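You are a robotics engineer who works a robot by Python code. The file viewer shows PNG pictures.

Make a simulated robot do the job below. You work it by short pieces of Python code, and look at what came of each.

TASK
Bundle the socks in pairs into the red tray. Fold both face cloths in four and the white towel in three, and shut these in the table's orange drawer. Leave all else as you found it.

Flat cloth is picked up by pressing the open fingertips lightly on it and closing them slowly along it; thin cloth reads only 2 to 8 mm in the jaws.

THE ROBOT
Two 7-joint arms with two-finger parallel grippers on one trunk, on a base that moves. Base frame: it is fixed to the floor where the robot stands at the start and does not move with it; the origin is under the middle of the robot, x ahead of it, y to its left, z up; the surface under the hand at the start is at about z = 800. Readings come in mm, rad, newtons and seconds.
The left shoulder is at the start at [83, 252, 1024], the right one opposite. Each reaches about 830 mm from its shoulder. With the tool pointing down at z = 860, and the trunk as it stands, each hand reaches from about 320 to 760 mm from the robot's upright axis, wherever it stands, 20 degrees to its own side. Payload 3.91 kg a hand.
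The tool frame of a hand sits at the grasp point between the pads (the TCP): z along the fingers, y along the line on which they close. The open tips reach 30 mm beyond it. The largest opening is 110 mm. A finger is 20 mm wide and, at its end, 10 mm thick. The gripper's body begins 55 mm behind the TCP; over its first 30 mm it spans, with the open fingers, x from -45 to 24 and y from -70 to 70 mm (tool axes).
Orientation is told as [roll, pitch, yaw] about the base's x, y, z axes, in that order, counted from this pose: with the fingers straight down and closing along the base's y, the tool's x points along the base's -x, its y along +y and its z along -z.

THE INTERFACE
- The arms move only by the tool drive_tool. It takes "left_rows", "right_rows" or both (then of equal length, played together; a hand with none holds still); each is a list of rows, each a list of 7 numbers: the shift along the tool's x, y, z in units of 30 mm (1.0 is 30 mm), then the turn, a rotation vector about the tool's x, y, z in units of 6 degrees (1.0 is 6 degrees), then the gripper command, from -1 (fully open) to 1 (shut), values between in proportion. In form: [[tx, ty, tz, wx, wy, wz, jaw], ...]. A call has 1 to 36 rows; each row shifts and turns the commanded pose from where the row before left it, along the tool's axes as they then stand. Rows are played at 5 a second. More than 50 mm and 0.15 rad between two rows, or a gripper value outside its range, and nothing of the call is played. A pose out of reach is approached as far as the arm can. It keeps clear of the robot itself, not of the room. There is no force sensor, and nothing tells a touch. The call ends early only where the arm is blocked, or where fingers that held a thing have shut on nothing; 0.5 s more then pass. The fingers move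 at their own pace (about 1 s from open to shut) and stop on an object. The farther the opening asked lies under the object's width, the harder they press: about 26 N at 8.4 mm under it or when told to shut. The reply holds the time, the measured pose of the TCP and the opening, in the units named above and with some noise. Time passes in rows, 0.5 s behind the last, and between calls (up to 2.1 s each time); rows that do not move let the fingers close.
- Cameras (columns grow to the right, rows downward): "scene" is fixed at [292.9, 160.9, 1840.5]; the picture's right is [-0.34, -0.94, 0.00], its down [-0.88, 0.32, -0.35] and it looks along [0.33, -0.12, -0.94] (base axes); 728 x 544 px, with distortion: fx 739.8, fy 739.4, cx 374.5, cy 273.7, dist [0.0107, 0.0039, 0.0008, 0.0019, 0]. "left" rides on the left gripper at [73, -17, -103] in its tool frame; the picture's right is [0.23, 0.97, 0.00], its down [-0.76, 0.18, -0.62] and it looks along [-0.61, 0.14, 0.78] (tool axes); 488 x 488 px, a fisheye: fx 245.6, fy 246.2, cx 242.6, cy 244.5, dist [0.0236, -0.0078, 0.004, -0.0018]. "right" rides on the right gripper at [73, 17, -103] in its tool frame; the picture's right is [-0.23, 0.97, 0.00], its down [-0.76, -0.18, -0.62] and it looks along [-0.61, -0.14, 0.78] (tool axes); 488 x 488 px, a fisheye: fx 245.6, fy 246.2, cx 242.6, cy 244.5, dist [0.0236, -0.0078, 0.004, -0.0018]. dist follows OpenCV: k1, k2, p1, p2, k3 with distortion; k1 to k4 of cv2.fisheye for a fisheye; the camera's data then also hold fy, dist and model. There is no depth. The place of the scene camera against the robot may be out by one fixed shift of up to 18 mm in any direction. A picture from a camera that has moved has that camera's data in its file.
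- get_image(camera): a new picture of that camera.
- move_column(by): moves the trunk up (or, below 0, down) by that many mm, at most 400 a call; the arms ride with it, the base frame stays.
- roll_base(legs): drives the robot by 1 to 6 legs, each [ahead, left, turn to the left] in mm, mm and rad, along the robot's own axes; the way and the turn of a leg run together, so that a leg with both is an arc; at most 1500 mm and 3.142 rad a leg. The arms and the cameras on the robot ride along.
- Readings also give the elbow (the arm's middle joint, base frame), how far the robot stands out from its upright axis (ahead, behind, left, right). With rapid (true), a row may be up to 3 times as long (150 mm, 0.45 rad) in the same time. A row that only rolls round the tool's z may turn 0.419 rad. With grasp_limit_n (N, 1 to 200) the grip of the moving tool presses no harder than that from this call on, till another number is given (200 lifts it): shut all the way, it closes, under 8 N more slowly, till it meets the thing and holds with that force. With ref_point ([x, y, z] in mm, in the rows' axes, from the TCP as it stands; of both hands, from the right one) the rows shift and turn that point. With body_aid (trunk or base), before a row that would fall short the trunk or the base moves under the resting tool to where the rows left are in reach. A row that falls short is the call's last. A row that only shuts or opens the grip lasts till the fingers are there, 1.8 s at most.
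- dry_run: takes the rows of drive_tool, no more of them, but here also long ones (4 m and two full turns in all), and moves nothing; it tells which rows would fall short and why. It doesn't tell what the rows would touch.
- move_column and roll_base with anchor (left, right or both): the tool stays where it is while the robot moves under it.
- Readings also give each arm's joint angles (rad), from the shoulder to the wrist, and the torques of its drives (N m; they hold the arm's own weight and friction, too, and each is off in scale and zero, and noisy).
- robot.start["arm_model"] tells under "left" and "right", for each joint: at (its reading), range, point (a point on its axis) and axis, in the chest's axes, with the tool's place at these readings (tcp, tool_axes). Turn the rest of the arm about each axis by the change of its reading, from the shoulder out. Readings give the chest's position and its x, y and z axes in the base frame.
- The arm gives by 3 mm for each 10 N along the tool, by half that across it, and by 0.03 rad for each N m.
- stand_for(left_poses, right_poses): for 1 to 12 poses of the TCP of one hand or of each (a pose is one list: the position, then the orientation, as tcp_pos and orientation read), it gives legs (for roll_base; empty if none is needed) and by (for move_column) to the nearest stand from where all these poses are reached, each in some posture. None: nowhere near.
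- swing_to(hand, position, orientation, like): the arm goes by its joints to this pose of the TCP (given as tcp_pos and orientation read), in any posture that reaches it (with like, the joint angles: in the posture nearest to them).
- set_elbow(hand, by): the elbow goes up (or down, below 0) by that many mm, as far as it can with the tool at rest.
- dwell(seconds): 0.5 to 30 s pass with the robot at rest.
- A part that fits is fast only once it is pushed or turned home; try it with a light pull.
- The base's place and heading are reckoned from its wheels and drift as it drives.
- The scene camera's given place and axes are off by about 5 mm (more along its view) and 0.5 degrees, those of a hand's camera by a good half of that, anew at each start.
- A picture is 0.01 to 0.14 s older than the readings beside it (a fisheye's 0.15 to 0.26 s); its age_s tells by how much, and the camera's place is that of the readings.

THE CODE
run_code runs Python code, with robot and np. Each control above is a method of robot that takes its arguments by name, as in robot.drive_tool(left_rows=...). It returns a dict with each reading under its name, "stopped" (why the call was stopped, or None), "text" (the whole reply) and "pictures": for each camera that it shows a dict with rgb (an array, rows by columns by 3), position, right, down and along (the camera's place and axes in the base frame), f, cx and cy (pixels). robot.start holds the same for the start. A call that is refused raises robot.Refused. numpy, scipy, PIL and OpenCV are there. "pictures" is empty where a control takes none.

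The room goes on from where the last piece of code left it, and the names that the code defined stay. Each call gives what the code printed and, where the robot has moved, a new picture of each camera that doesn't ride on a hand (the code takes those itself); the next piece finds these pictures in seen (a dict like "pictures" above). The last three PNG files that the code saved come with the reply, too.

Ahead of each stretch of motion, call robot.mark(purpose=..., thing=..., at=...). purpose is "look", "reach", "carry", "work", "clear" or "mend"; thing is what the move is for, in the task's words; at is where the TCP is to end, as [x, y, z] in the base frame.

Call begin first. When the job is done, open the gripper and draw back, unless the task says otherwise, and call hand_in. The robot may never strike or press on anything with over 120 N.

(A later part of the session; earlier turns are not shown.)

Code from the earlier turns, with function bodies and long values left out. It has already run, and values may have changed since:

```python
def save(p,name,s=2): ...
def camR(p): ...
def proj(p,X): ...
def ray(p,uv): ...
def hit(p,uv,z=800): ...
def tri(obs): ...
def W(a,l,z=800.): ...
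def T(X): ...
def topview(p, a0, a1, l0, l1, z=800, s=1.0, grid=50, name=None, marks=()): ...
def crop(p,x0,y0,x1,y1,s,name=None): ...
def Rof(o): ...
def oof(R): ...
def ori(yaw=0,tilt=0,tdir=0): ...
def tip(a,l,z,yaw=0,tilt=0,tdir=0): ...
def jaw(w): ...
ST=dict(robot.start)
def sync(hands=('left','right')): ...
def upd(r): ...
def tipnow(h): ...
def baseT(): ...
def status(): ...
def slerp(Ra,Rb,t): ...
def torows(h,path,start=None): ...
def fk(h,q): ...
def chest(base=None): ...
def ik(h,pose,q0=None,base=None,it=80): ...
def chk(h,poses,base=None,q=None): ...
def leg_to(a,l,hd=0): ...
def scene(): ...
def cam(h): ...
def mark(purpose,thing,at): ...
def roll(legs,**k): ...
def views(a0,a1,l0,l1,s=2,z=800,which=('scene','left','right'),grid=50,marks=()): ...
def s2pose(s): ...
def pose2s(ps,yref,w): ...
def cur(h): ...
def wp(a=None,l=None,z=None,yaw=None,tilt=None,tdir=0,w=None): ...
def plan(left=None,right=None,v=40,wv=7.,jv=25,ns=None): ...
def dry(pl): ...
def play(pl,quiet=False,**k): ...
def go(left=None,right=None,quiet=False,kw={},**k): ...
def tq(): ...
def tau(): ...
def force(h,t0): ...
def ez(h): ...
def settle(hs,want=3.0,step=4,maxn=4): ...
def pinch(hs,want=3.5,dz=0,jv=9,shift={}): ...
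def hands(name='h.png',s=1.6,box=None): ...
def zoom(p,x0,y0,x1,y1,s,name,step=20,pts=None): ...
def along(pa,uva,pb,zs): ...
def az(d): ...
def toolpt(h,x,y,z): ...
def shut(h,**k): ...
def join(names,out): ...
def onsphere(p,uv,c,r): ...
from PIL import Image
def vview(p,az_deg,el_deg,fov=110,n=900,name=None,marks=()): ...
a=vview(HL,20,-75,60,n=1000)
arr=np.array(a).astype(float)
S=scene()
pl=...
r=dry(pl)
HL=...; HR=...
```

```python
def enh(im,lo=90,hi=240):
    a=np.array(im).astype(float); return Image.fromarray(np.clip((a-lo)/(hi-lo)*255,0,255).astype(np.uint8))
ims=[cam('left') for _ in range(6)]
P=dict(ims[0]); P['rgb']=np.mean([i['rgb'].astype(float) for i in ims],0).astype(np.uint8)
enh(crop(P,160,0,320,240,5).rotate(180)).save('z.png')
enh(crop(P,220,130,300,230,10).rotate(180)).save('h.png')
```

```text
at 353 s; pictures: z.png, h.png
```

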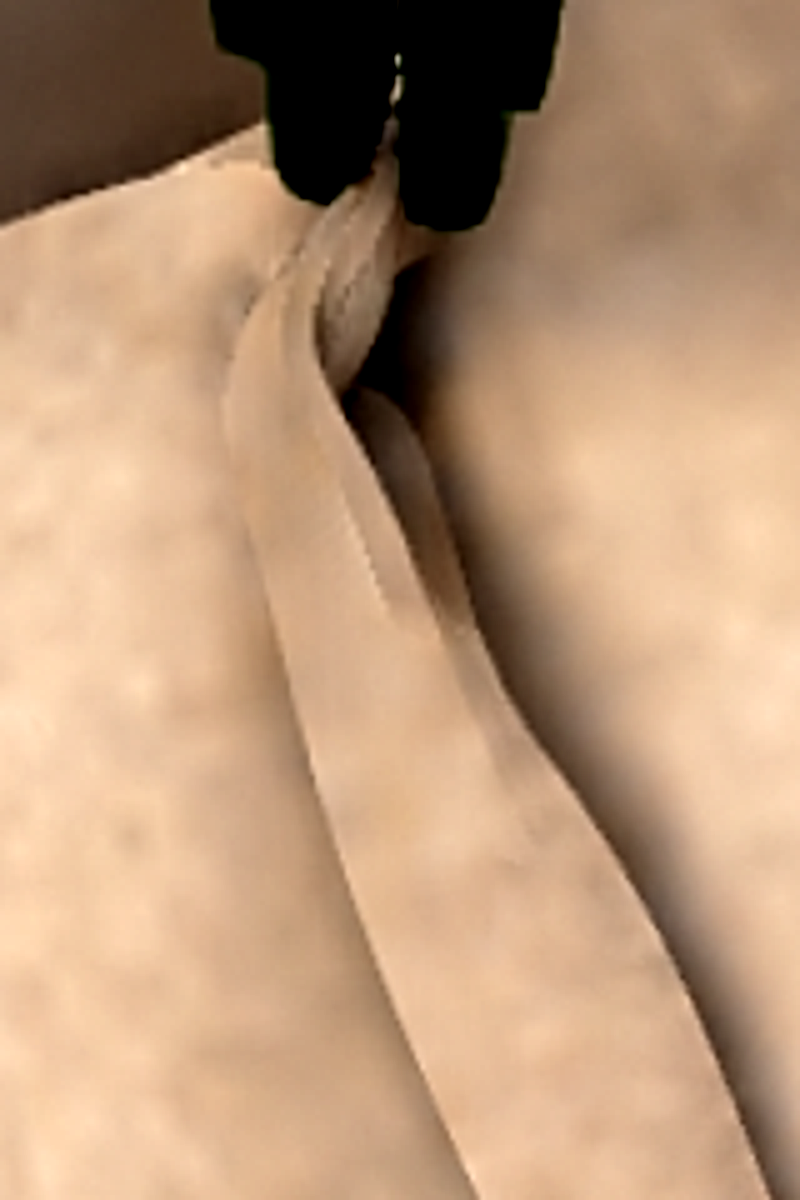

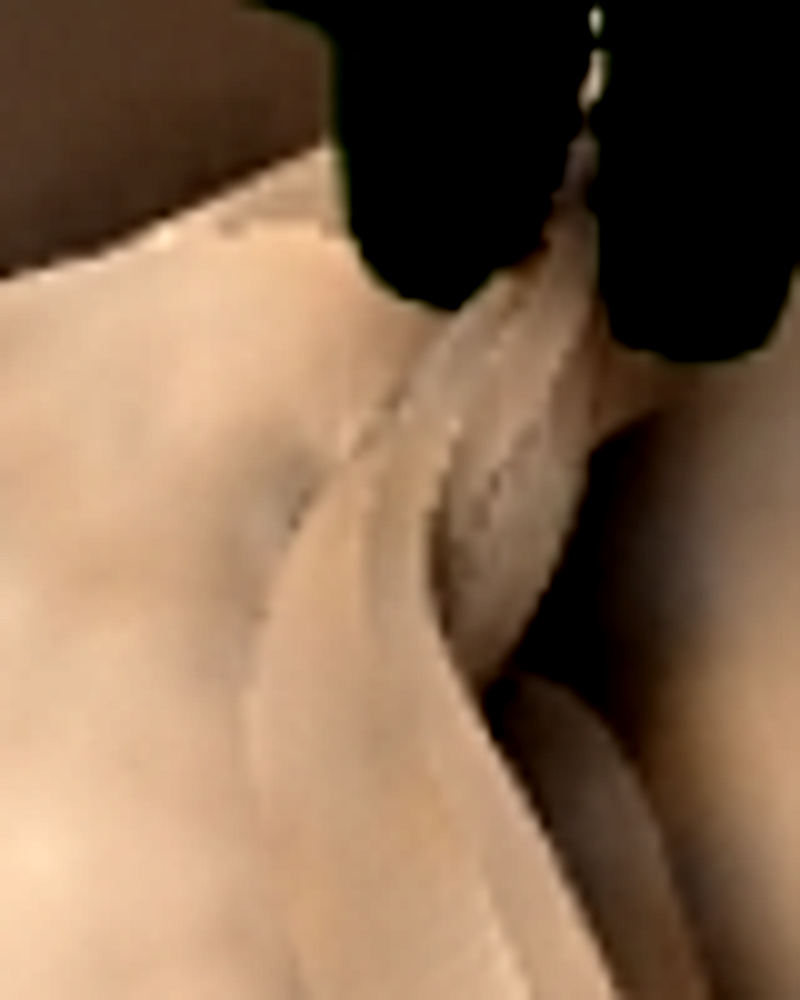

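```python
mark('work','white towel: first fold',W(610,921,822))
go(left=[wp(600,912,830,72,28,180),wp(610,921,823,78,28,180)],v=9)
HL,HR=hands('h.png',1.6)
topview(HL,400,900,550,1050,s=1.6,name='a.png'); topview(HR,400,900,550,1050,s=1.6,name='b.png'); join(['a.png','b.png'],'t.png')
```

```text
t 354.5 stopped: None base [148.7 678.1   0. ] chest z 1032.1
  left tip [611.4 919.1 823.9] err [ 1.3 -1.8  0.9] 0.4deg open 3.5 q [2.21, 0.75, -1.62, 1.64, -1.16, 1.84, -0.85]
  right tip [594.7 642.1 811. ] err [-1.4  2.2  0.1] 0.4deg open 3.0 q [1.87, 0.37, -1.2, 1.6, 1.81, -1.78, -0.3]
at 354 s; pictures: scene, h.png, t.png
```

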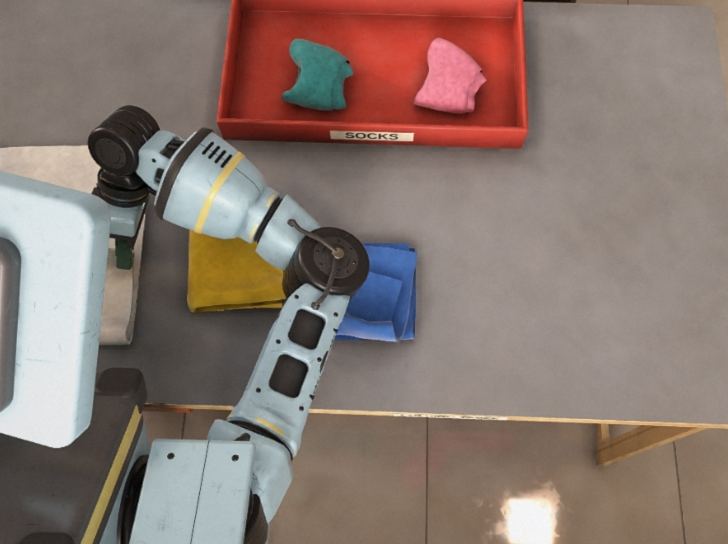

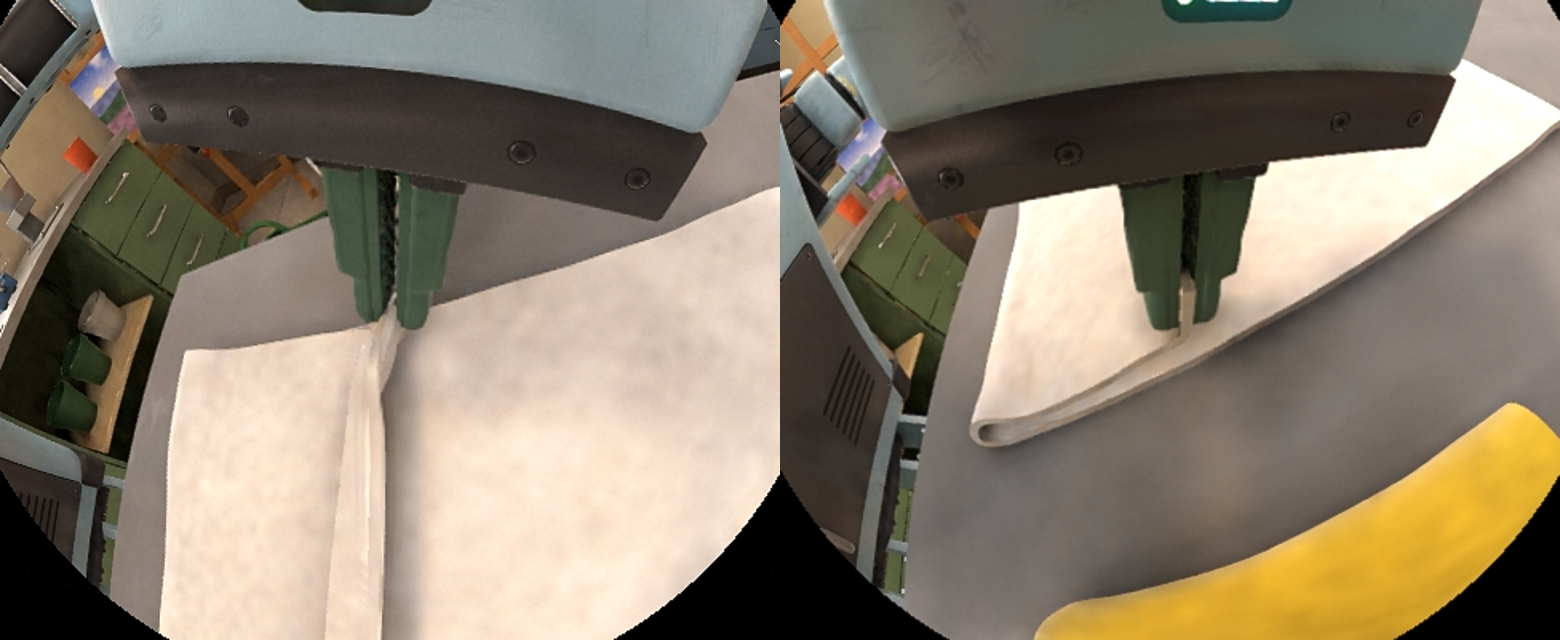

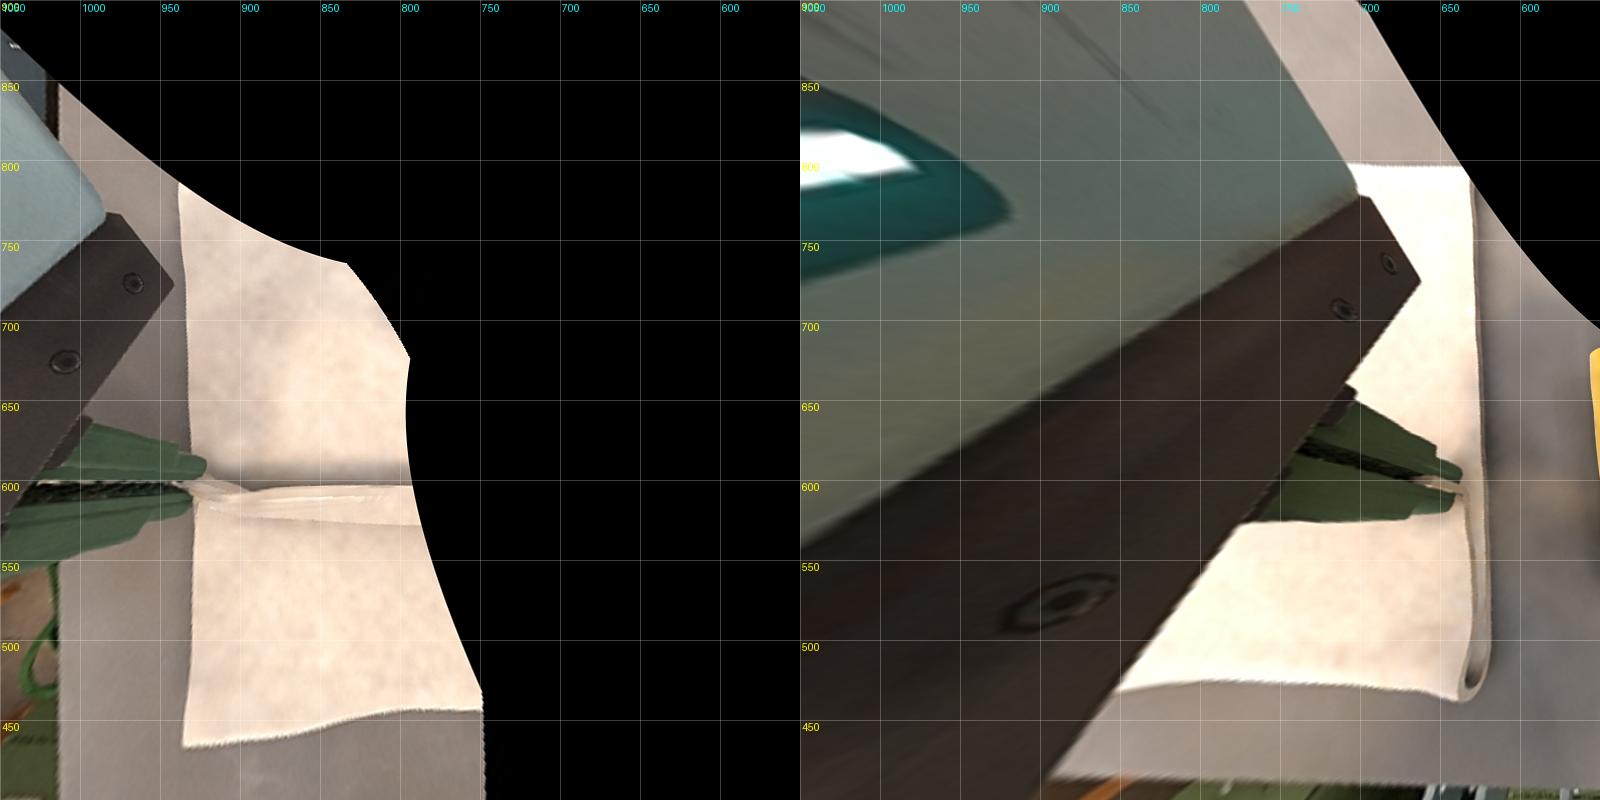

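```python
mark('clear','white towel',W(640,905,900))
go(left=[wp(609,915,820),wp(611,915,826,w=26),wp(640,912,870,82,20,180,w=40),wp(690,905,915,88,6,180,w=42)],
   right=[wp(596,641,811),wp(599,641,817,w=26),wp(632,644,865,90,24,150,w=40),wp(690,650,908,90,14,120,w=42)],v=[8,8,26,34],jv=12)
HL,HR=hands('h.png',1.6)
topview(HL,400,900,550,1050,s=1.6,name='a.png'); topview(HR,400,900,550,1050,s=1.6,name='b.png'); join(['a.png','b.png'],'t.png')
```

```text
t 357.0 stopped: None base [148.7 678.1   0. ] chest z 1031.6
  left tip [691.1 905.3 914.9] err [ 1.2  0.3 -0.1] 0.1deg open 40.2 q [2.41, 0.69, -1.57, 1.57, -1.31, 1.78, -0.7]
  right tip [689.5 651.1 907.9] err [-0.6  1.2 -0.1] 0.3deg open 40.8 q [2.17, 0.31, -1.26, 1.43, 1.73, -1.74, -0.41]
at 357 s; pictures: scene, h.png, t.png
```

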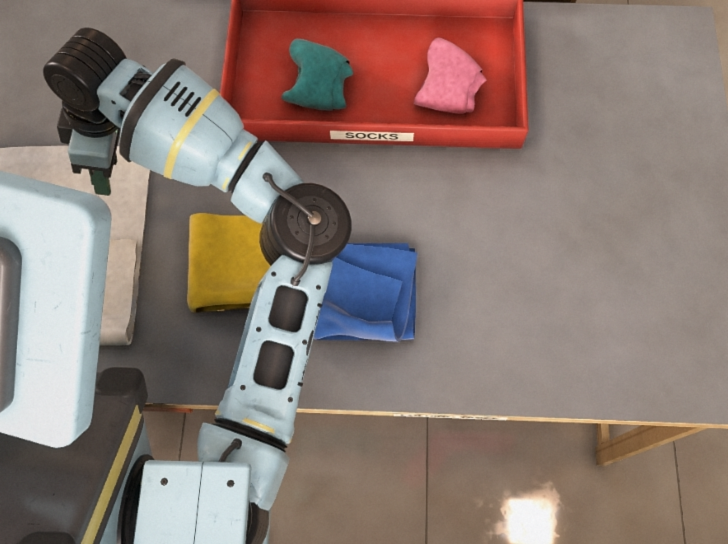

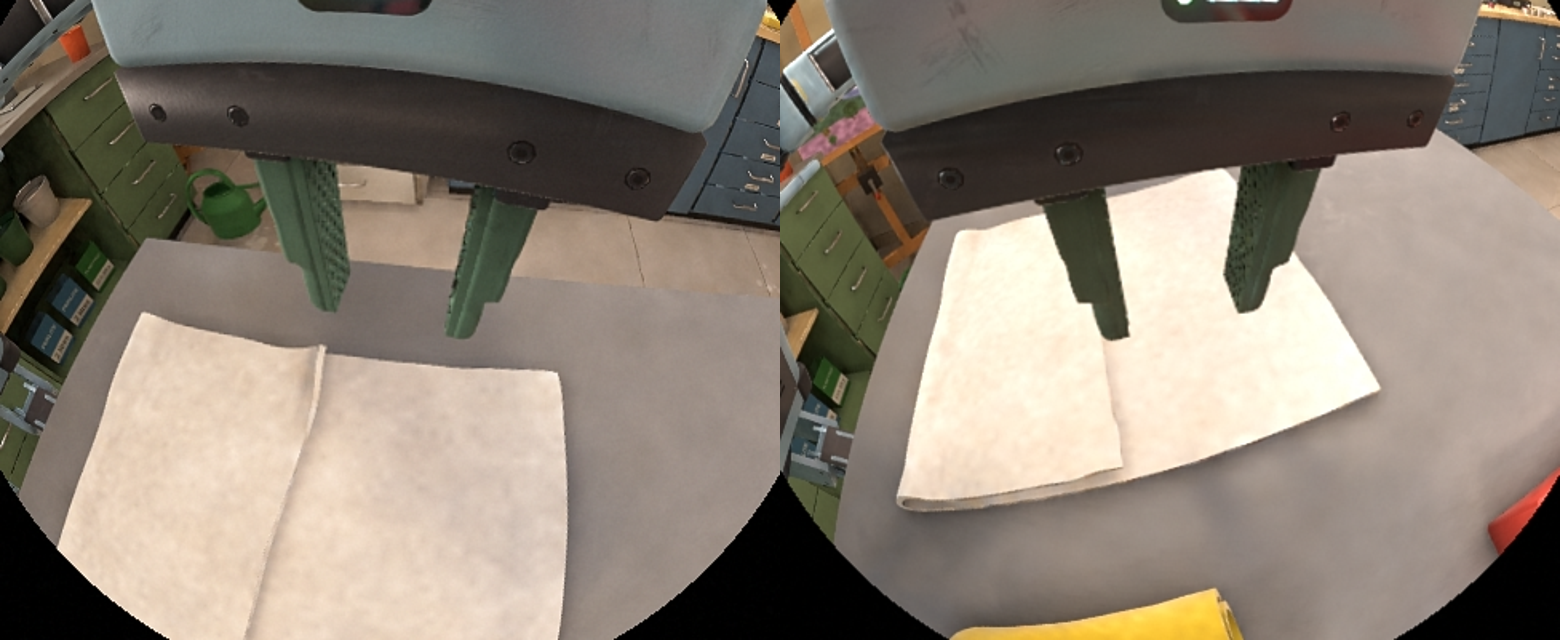

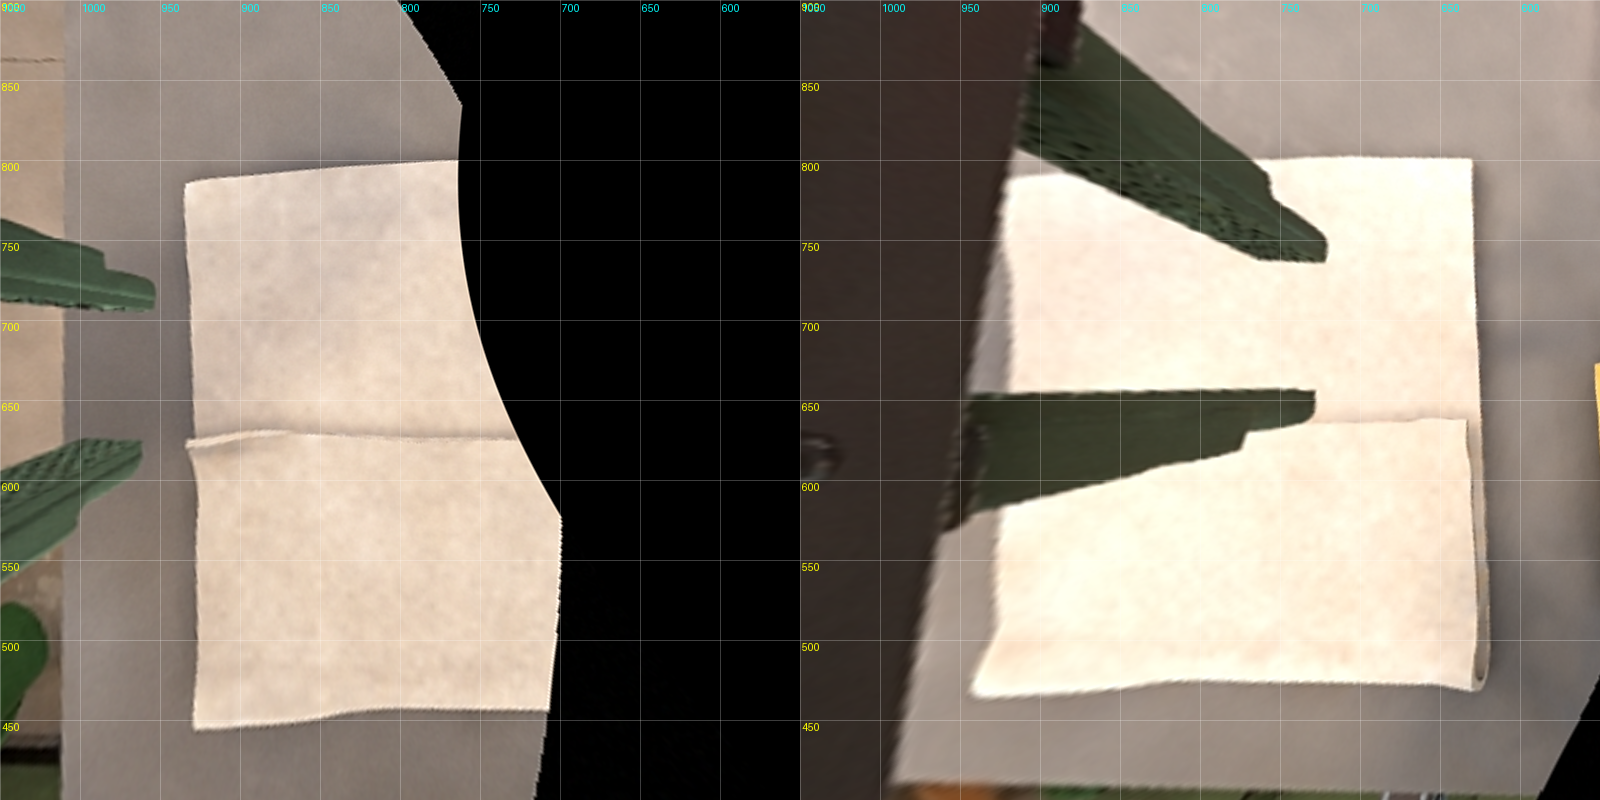

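```python
mark('reach','white towel: far corners',W(775,911,808))
pl=plan(left=[wp(762,910,862,92,6,180,42),wp(775,911,822,93,6,180,42),wp(775,911,810)],
        right=[wp(772,651,854,90,8,150,42),wp(787,651,814,90,6,180,42),wp(787,651,801)],v=[34,24,8])
r=dry(pl)
print('end poses'); chk('right',[tip(511,650,812,90,22,60),tip(640,650,935,90,14,70)]); chk('left',[tip(498,908,820,90,15,0)])
if 'every row' in r['text']:
    play(pl); settle(['left','right'])
    HL,HR=hands('h.png',1.6)
```

```text
dry 7 rows: every row is in reach
end poses
right [505.4 640.3 839.8] err 0 0 [1.97, 0.55, -1.4, 2.43, 1.23, -1.48, 0.28]
right [637.5 643.2 964.1] err 0 0 [2.23, 0.43, -1.25, 1.81, 1.66, -1.65, -0.16]
left [490.2 908.  849. ] err 39 5 [2.35, 1.03, -1.68, 2.48, -1.67, 1.51, -0.11]
t 358.9 stopped: None base [148.7 678.1   0. ] chest z 1031.8
  left tip [775.7 911.6 809.6] err [ 0.6  0.6 -0.4] 0.1deg open 40.2 q [2.22, 0.52, -1.63, 1.18, -1.46, 1.63, -0.87]
  right tip [786.6 651.7 800.6] err [-0.4  0.8 -0.4] 0.3deg open 40.8 q [2.13, -0.01, -1.46, 0.75, 1.53, -1.69, -0.81]
contact {'left': (np.float64(807.3), np.float64(5.3)), 'right': (np.float64(798.2), np.float64(3.2))}
at 360 s; pictures: scene, h.png
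```

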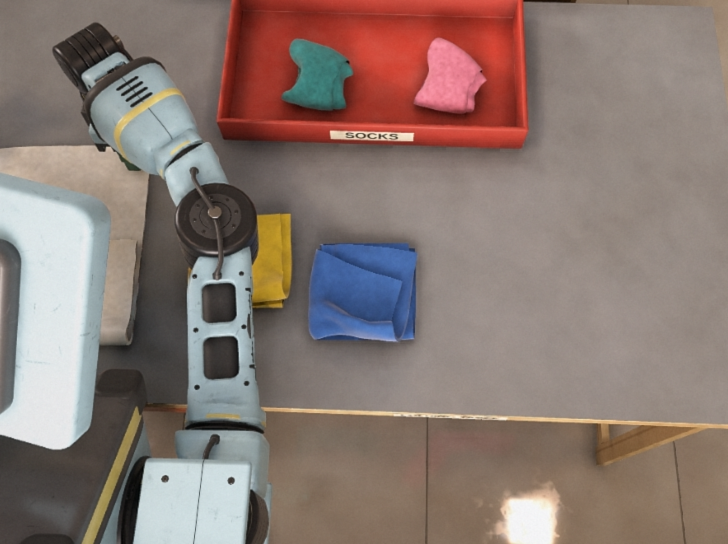

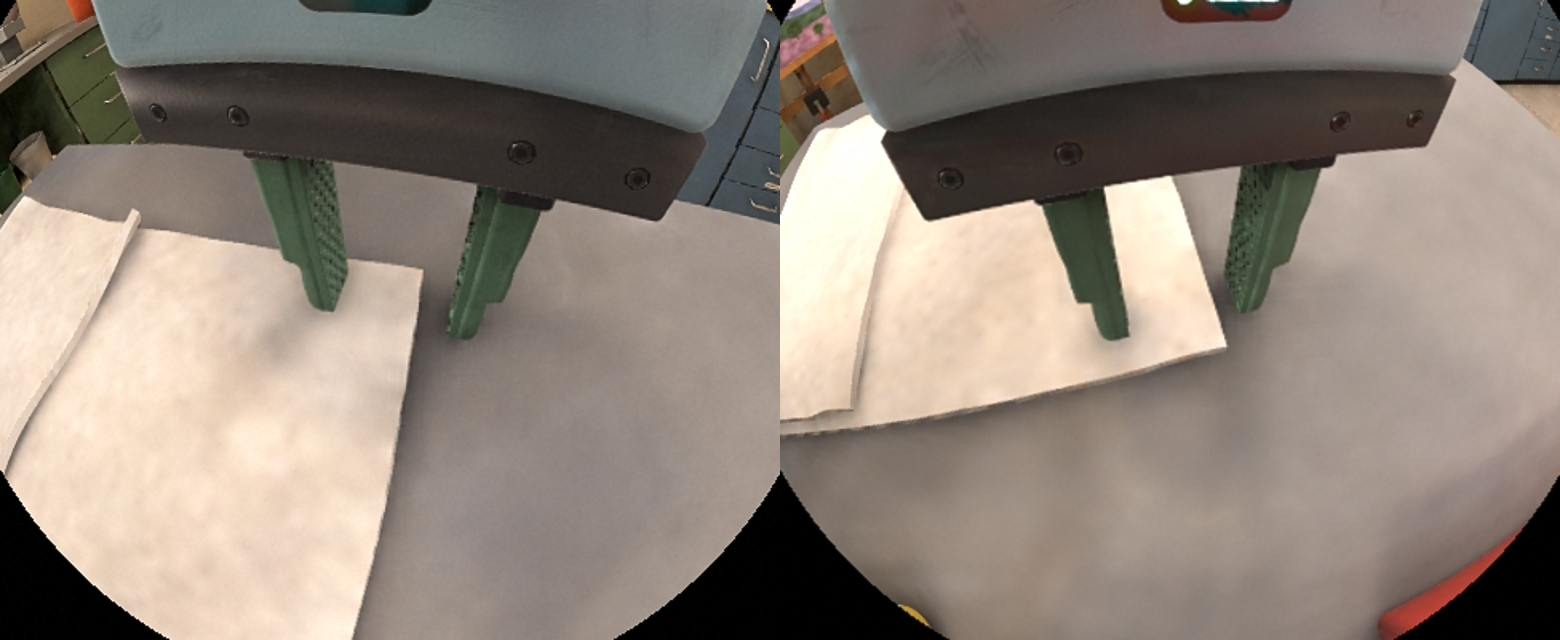

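```python
pinch(['left','right'],want=4,dz=1)
for t,d in [(0,0),(15,-90),(10,180),(20,-60)]: chk('left',[tip(498,908,820,90,t,d)])
HL,HR=hands('h.png',1.6)
```

```text
t 367.2 stopped: None base [148.7 678.1   0. ] chest z 1031.9
  left tip [774.  911.3 806.5] err [-0.9  0.5  4.2] 0.5deg open 8.1 q [2.21, 0.52, -1.63, 1.17, -1.45, 1.63, -0.87]
  right tip [783.9 652.2 797.5] err [-3.1  1.2  4.2] 0.4deg open 7.0 q [2.12, -0.01, -1.46, 0.76, 1.52, -1.69, -0.81]
left [498. 908. 850.] err 0 0 [2.28, 1.05, -1.61, 2.47, -1.49, 1.56, -0.16]
left [498.  915.8 849. ] err 0 0 [2.19, 1.26, -1.54, 2.47, -1.44, 1.35, -0.38]
left [503.2 908.  849.5] err 0 0 [2.26, 1.01, -1.61, 2.34, -1.34, 1.61, -0.24]
left [492.9 916.9 848.2] err 23 3 [2.2, 1.32, -1.56, 2.48, -1.53, 1.25, -0.42]
at 367 s; pictures: scene, h.png
```

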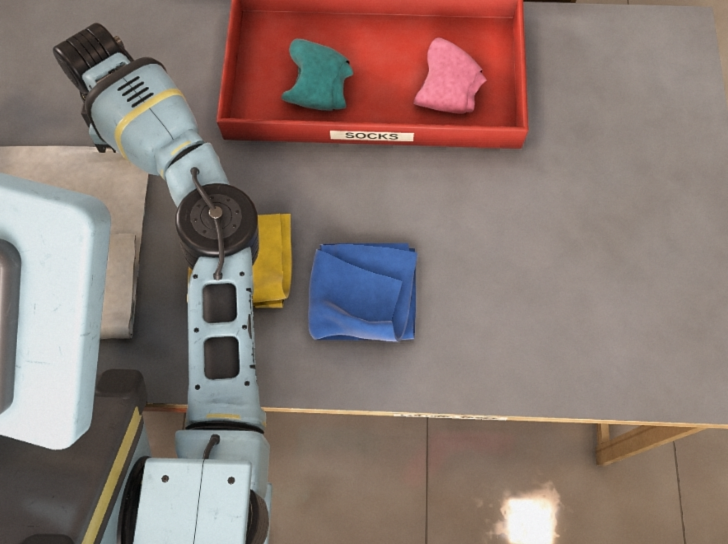

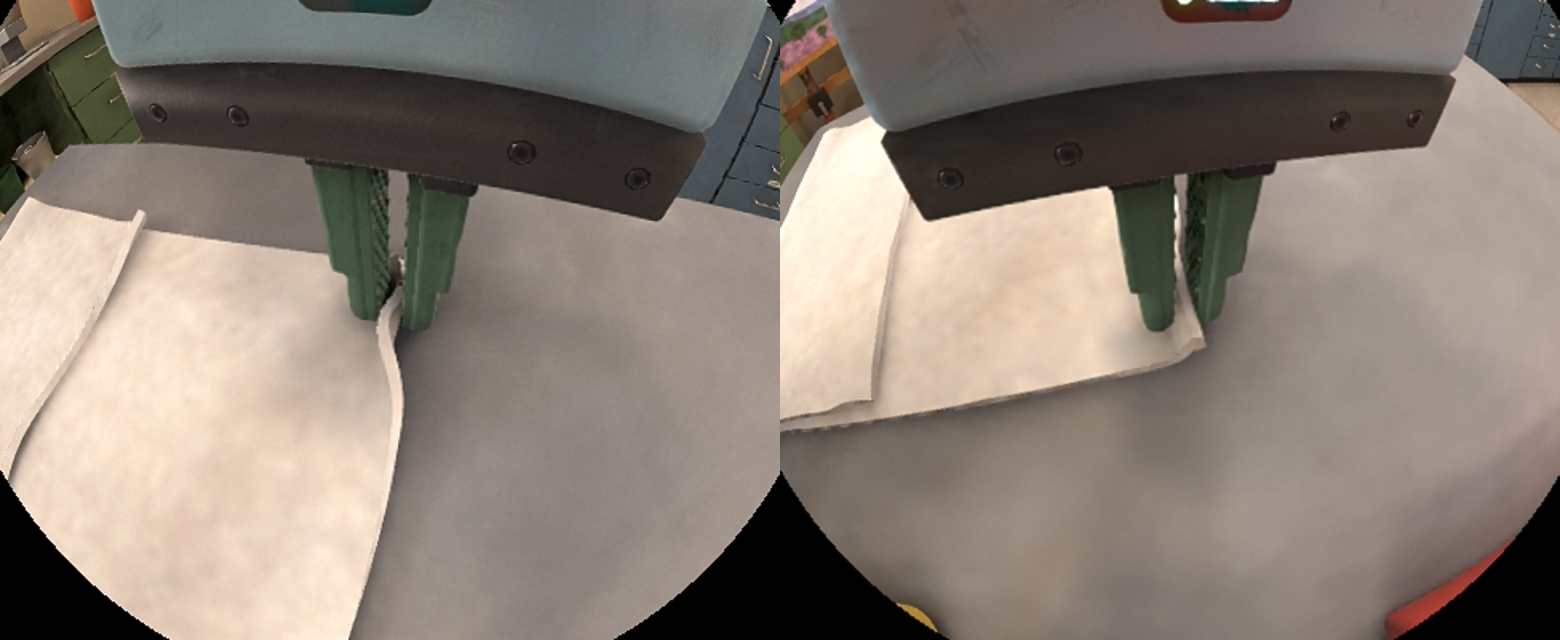

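```python
mark('work','white towel: second fold',W(510,907,823))
pl=plan(left=[wp(762,911,850,93,8,180),wp(708,910,918,92,6,180),wp(635,909,936,91,3,180),wp(565,908,910,90,0,0),wp(521,907,858,90,5,-80),wp(510,907,824,90,8,-70)],
        right=[wp(772,651,842,90,9,160),wp(719,650,910,90,11,125),wp(647,649,928,90,14,95),wp(577,648,902,90,19,80),wp(533,647,850,90,22,70),wp(522,647,816,90,22,64)],v=[18,26,28,28,24,14])
r=dry(pl)
if 'every row' in r['text']:
    play(pl)
    HL,HR=hands('h.png',1.6)
    topview(HL,400,800,600,1000,z=810,s=2,name='a.png'); topview(HR,400,800,580,980,z=805,s=2,name='b.png'); join(['a.png','b.png'],'t.png')
```

```text
dry 18 rows: every row is in reach
t 371.3 stopped: None base [148.7 678.1   0. ] chest z 1032.0
  left tip [509.2 906.3 824.5] err [-0.9 -0.5  0.5] 0.4deg open 3.8 q [2.27, 1.16, -1.58, 2.48, -1.5, 1.44, -0.25]
  right tip [519.7 647.7 816.6] err [-2.2  0.6  0.6] 0.3deg open 4.3 q [1.96, 0.58, -1.36, 2.4, 1.28, -1.46, 0.21]
at 371 s; pictures: scene, h.png, t.png
```

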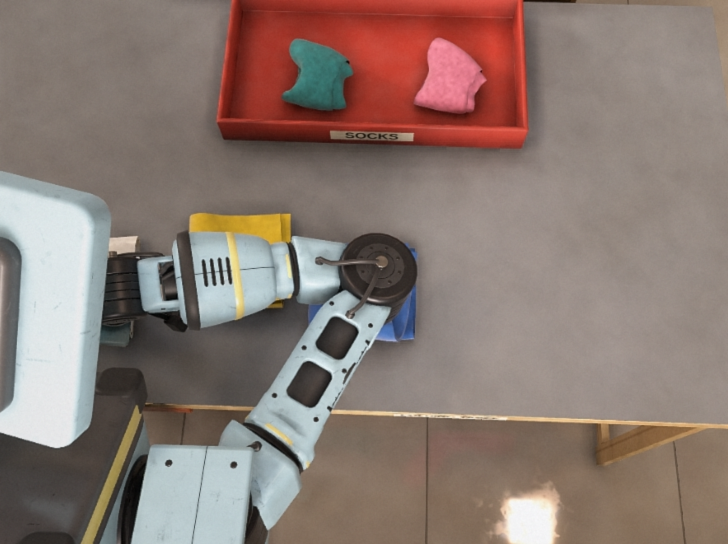

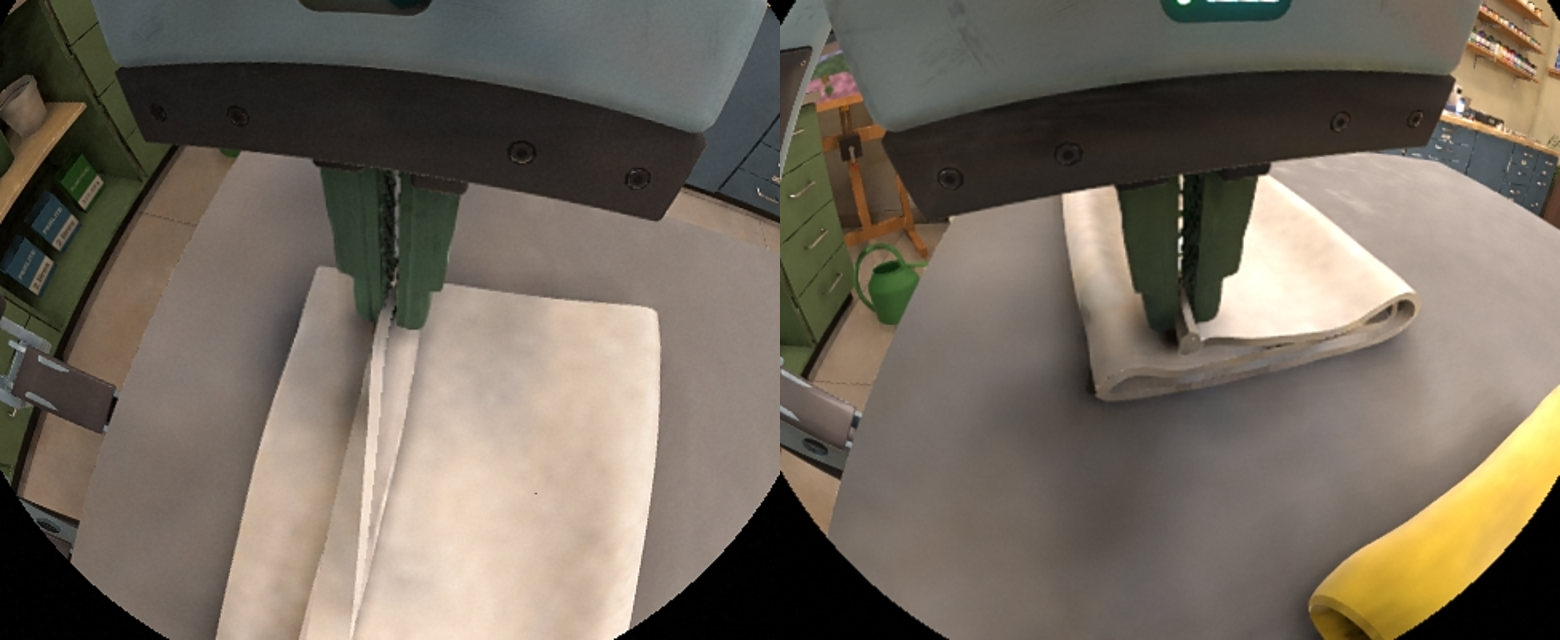

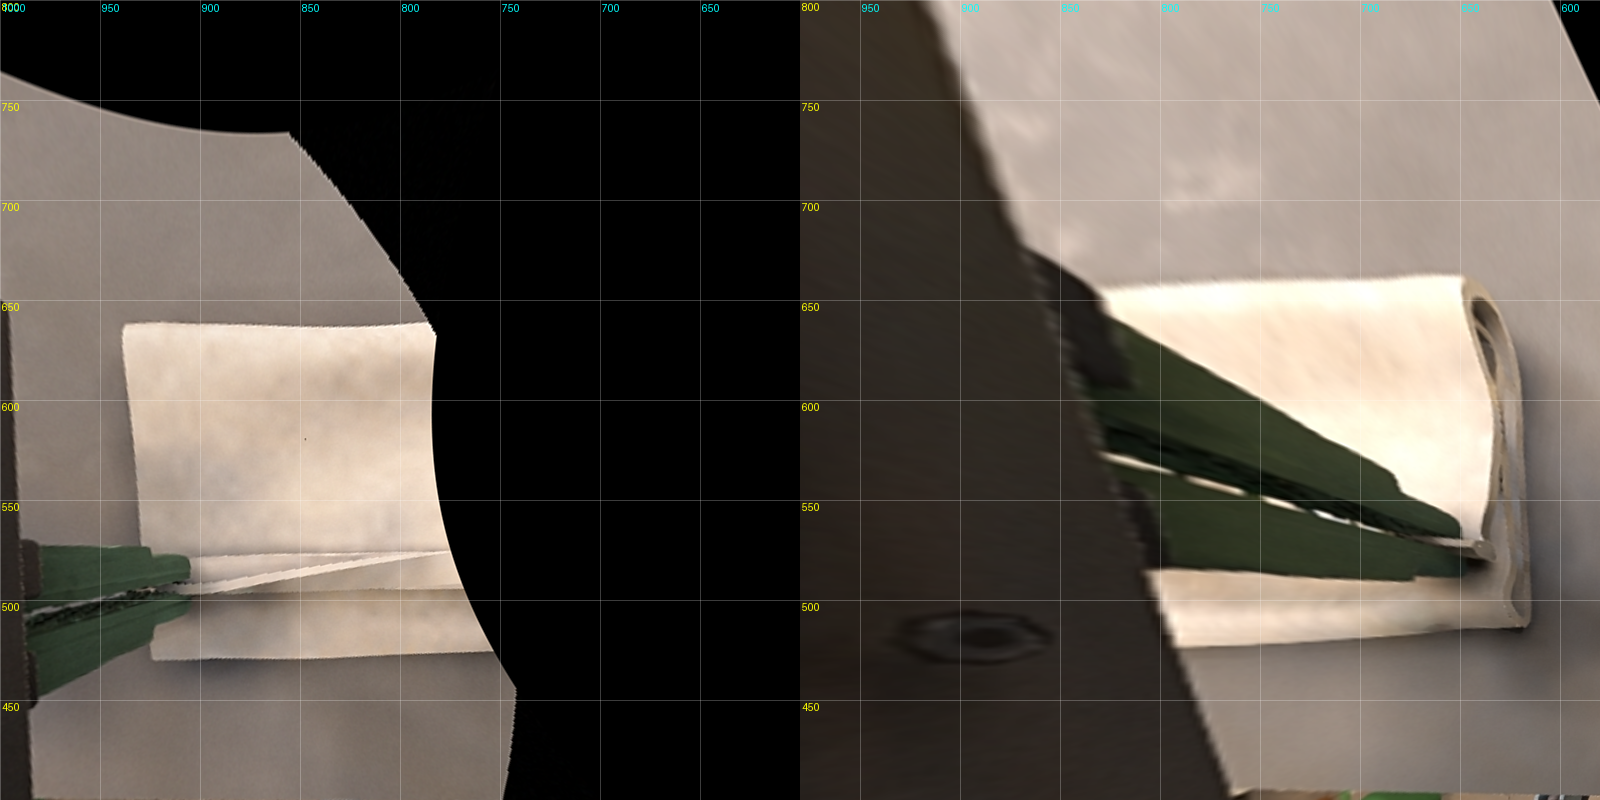

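```python
mark('clear','white towel',W(520,905,930))
pl=plan(left=[wp(507,907,830,w=26),wp(505,907,870,90,6,-120,w=34),wp(505,907,930,90,8,180,w=44)],
        right=[wp(519,647,822,w=26),wp(518,645,862,90,22,80,w=34),wp(520,635,925,90,24,85,w=44)],v=[8,24,34],jv=12)
r=dry(pl)
if 'every row' in r['text']:
    play(pl)
    HL,HR=hands('h.png',1.6)
    topview(HL,300,700,600,1000,z=812,s=2,name='a.png'); topview(HR,300,700,580,980,z=808,s=2,name='b.png'); join(['a.png','b.png'],'t.png')
print({k:v for k,v in ST.items() if 'stand' in k or 'out' in k})
```

```text
dry 6 rows: every row is in reach
t 373.1 stopped: None base [148.7 678.1   0. ] chest z 1032.3
  left tip [505.6 907.7 929.8] err [ 0.6  0.8 -0.2] 0.2deg open 43.7 q [2.51, 0.98, -1.5, 2.25, -1.07, 1.75, -0.24]
  right tip [518.6 635.4 925.1] err [-1.4  0.6  0.2] 0.3deg open 43.7 q [2.1, 0.61, -1.11, 2.29, 1.72, -1.52, 0.13]
{'stands out': [440.0, 320.0, 580.0, 490.0], "left joints allow a turn about the tool's z of": [2.793, -3.316], "right joints allow a turn about the tool's z of": [2.967, -3.142]}
at 373 s; pictures: scene, h.png, t.png
```

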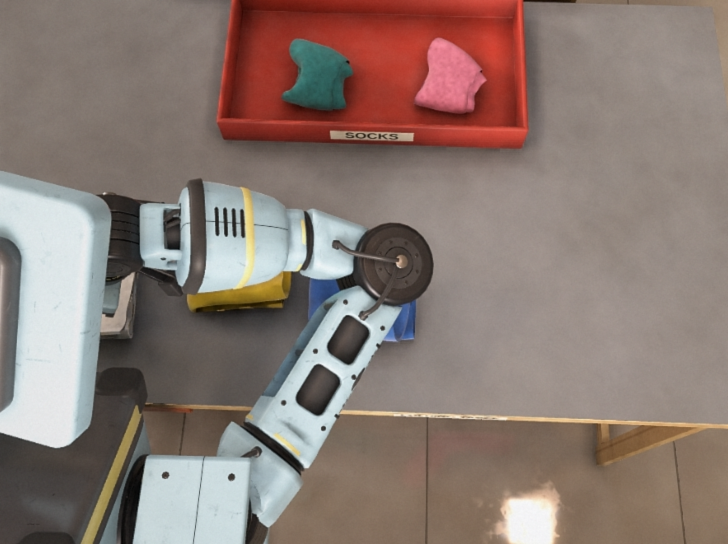

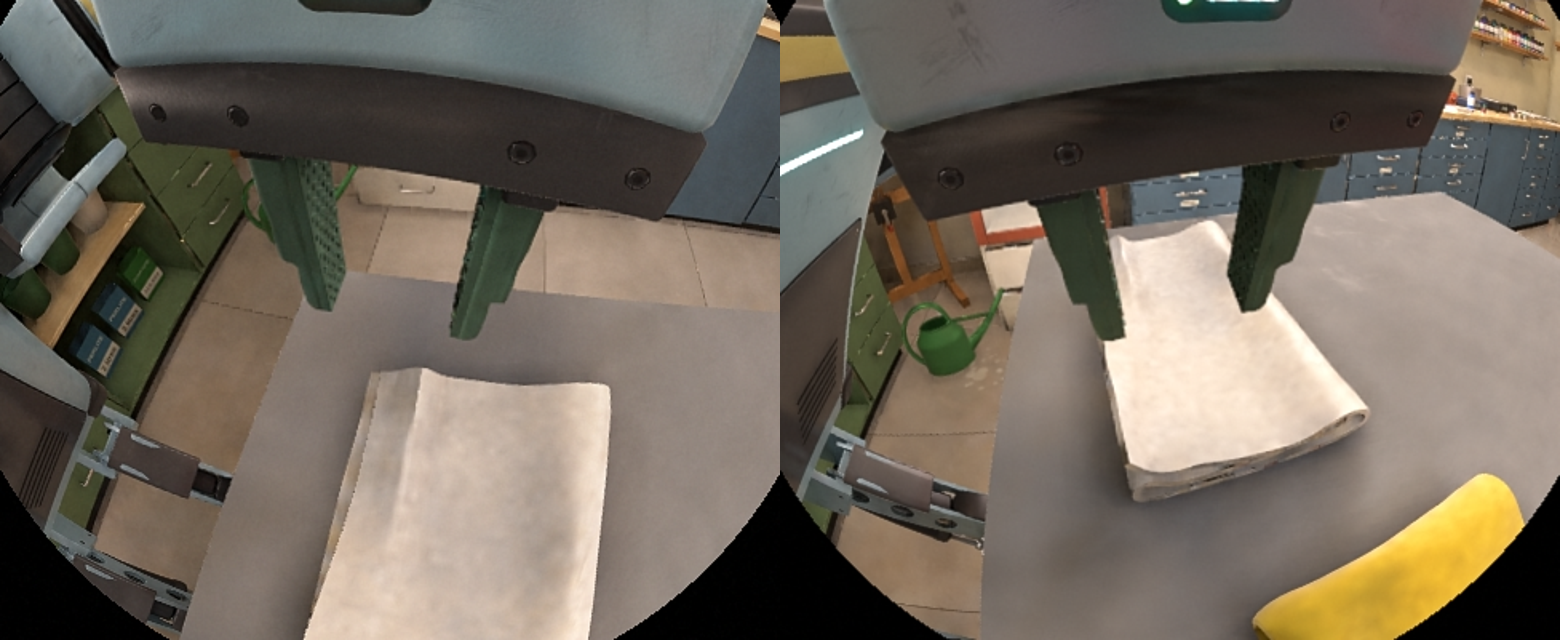

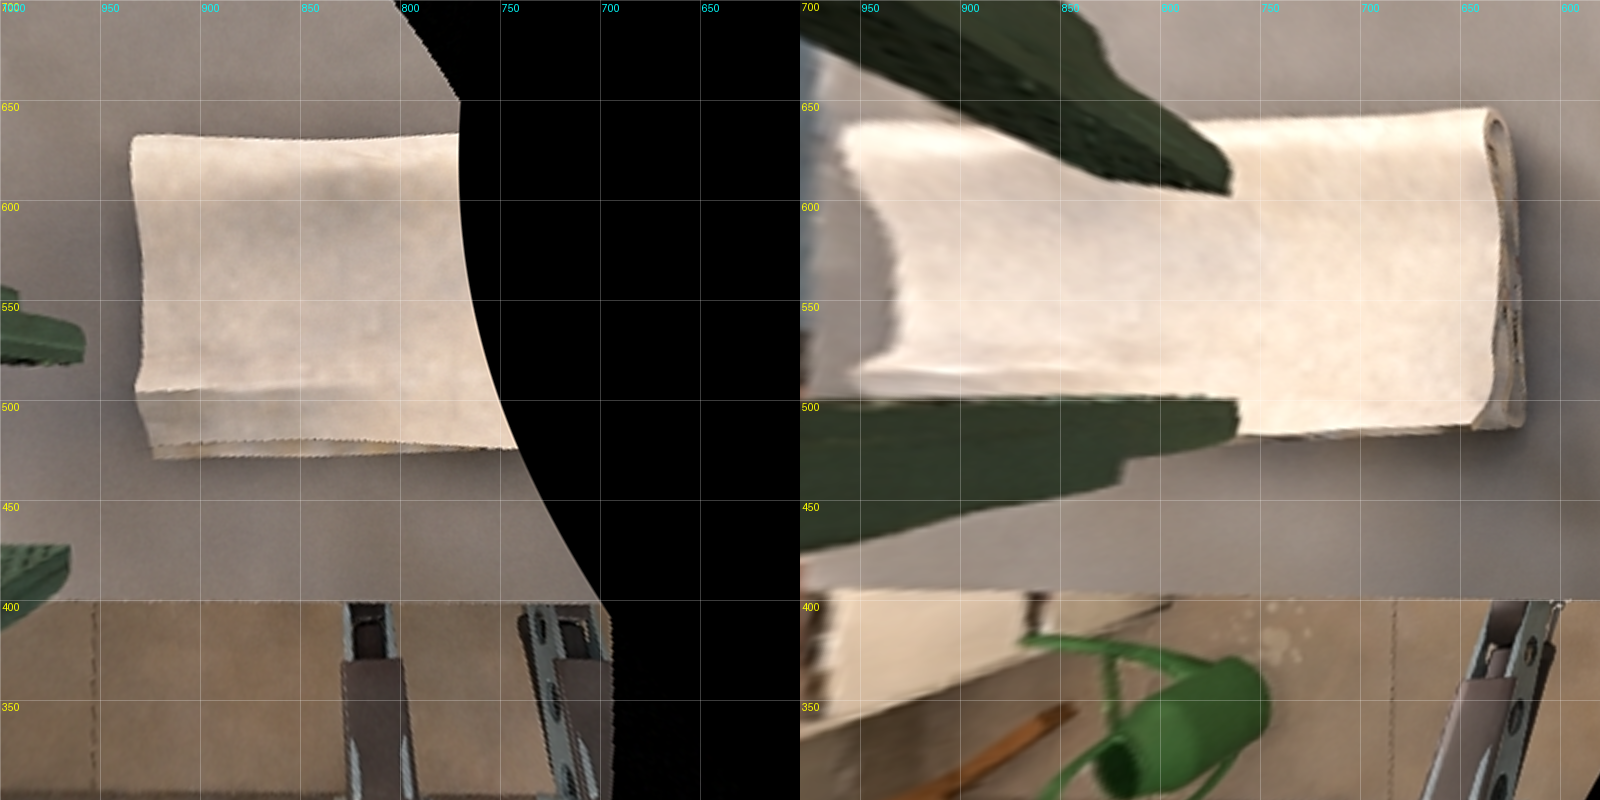

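```python
topview(HL,-1200,800,0,2600,z=0,s=0.35,grid=200,name='a.png'); topview(HR,-1200,800,0,2600,z=0,s=0.35,grid=200,name='b.png'); join(['a.png','b.png'],'t.png')
a=crop(HL,0,0,488,488,2).rotate(180); b=crop(HR,0,0,488,488,2).rotate(180)
im=Image.new('RGB',(1952,976)); im.paste(a,(0,0)); im.paste(b,(976,0)); im.save('h.png')
print(ST.keys())
```

```text
dict_keys(['stopped', 'text', 'time', 'left_tcp_pos', 'left_orientation', 'left_opening', 'left_joint angles', 'left_joint torques', 'left_elbow', 'right_tcp_pos', 'right_orientation', 'right_opening', 'right_joint angles', 'right_joint torques', 'right_elbow', 'trunk travel left (down, up)', 'robot x, y, heading', 'stands out', 'chest position', 'chest axes', 'pictures', 'arm_model', "left joints allow a turn about the tool's z of", "right joints allow a turn about the tool's z of"])
at 373 s; pictures: t.png, h.png
```

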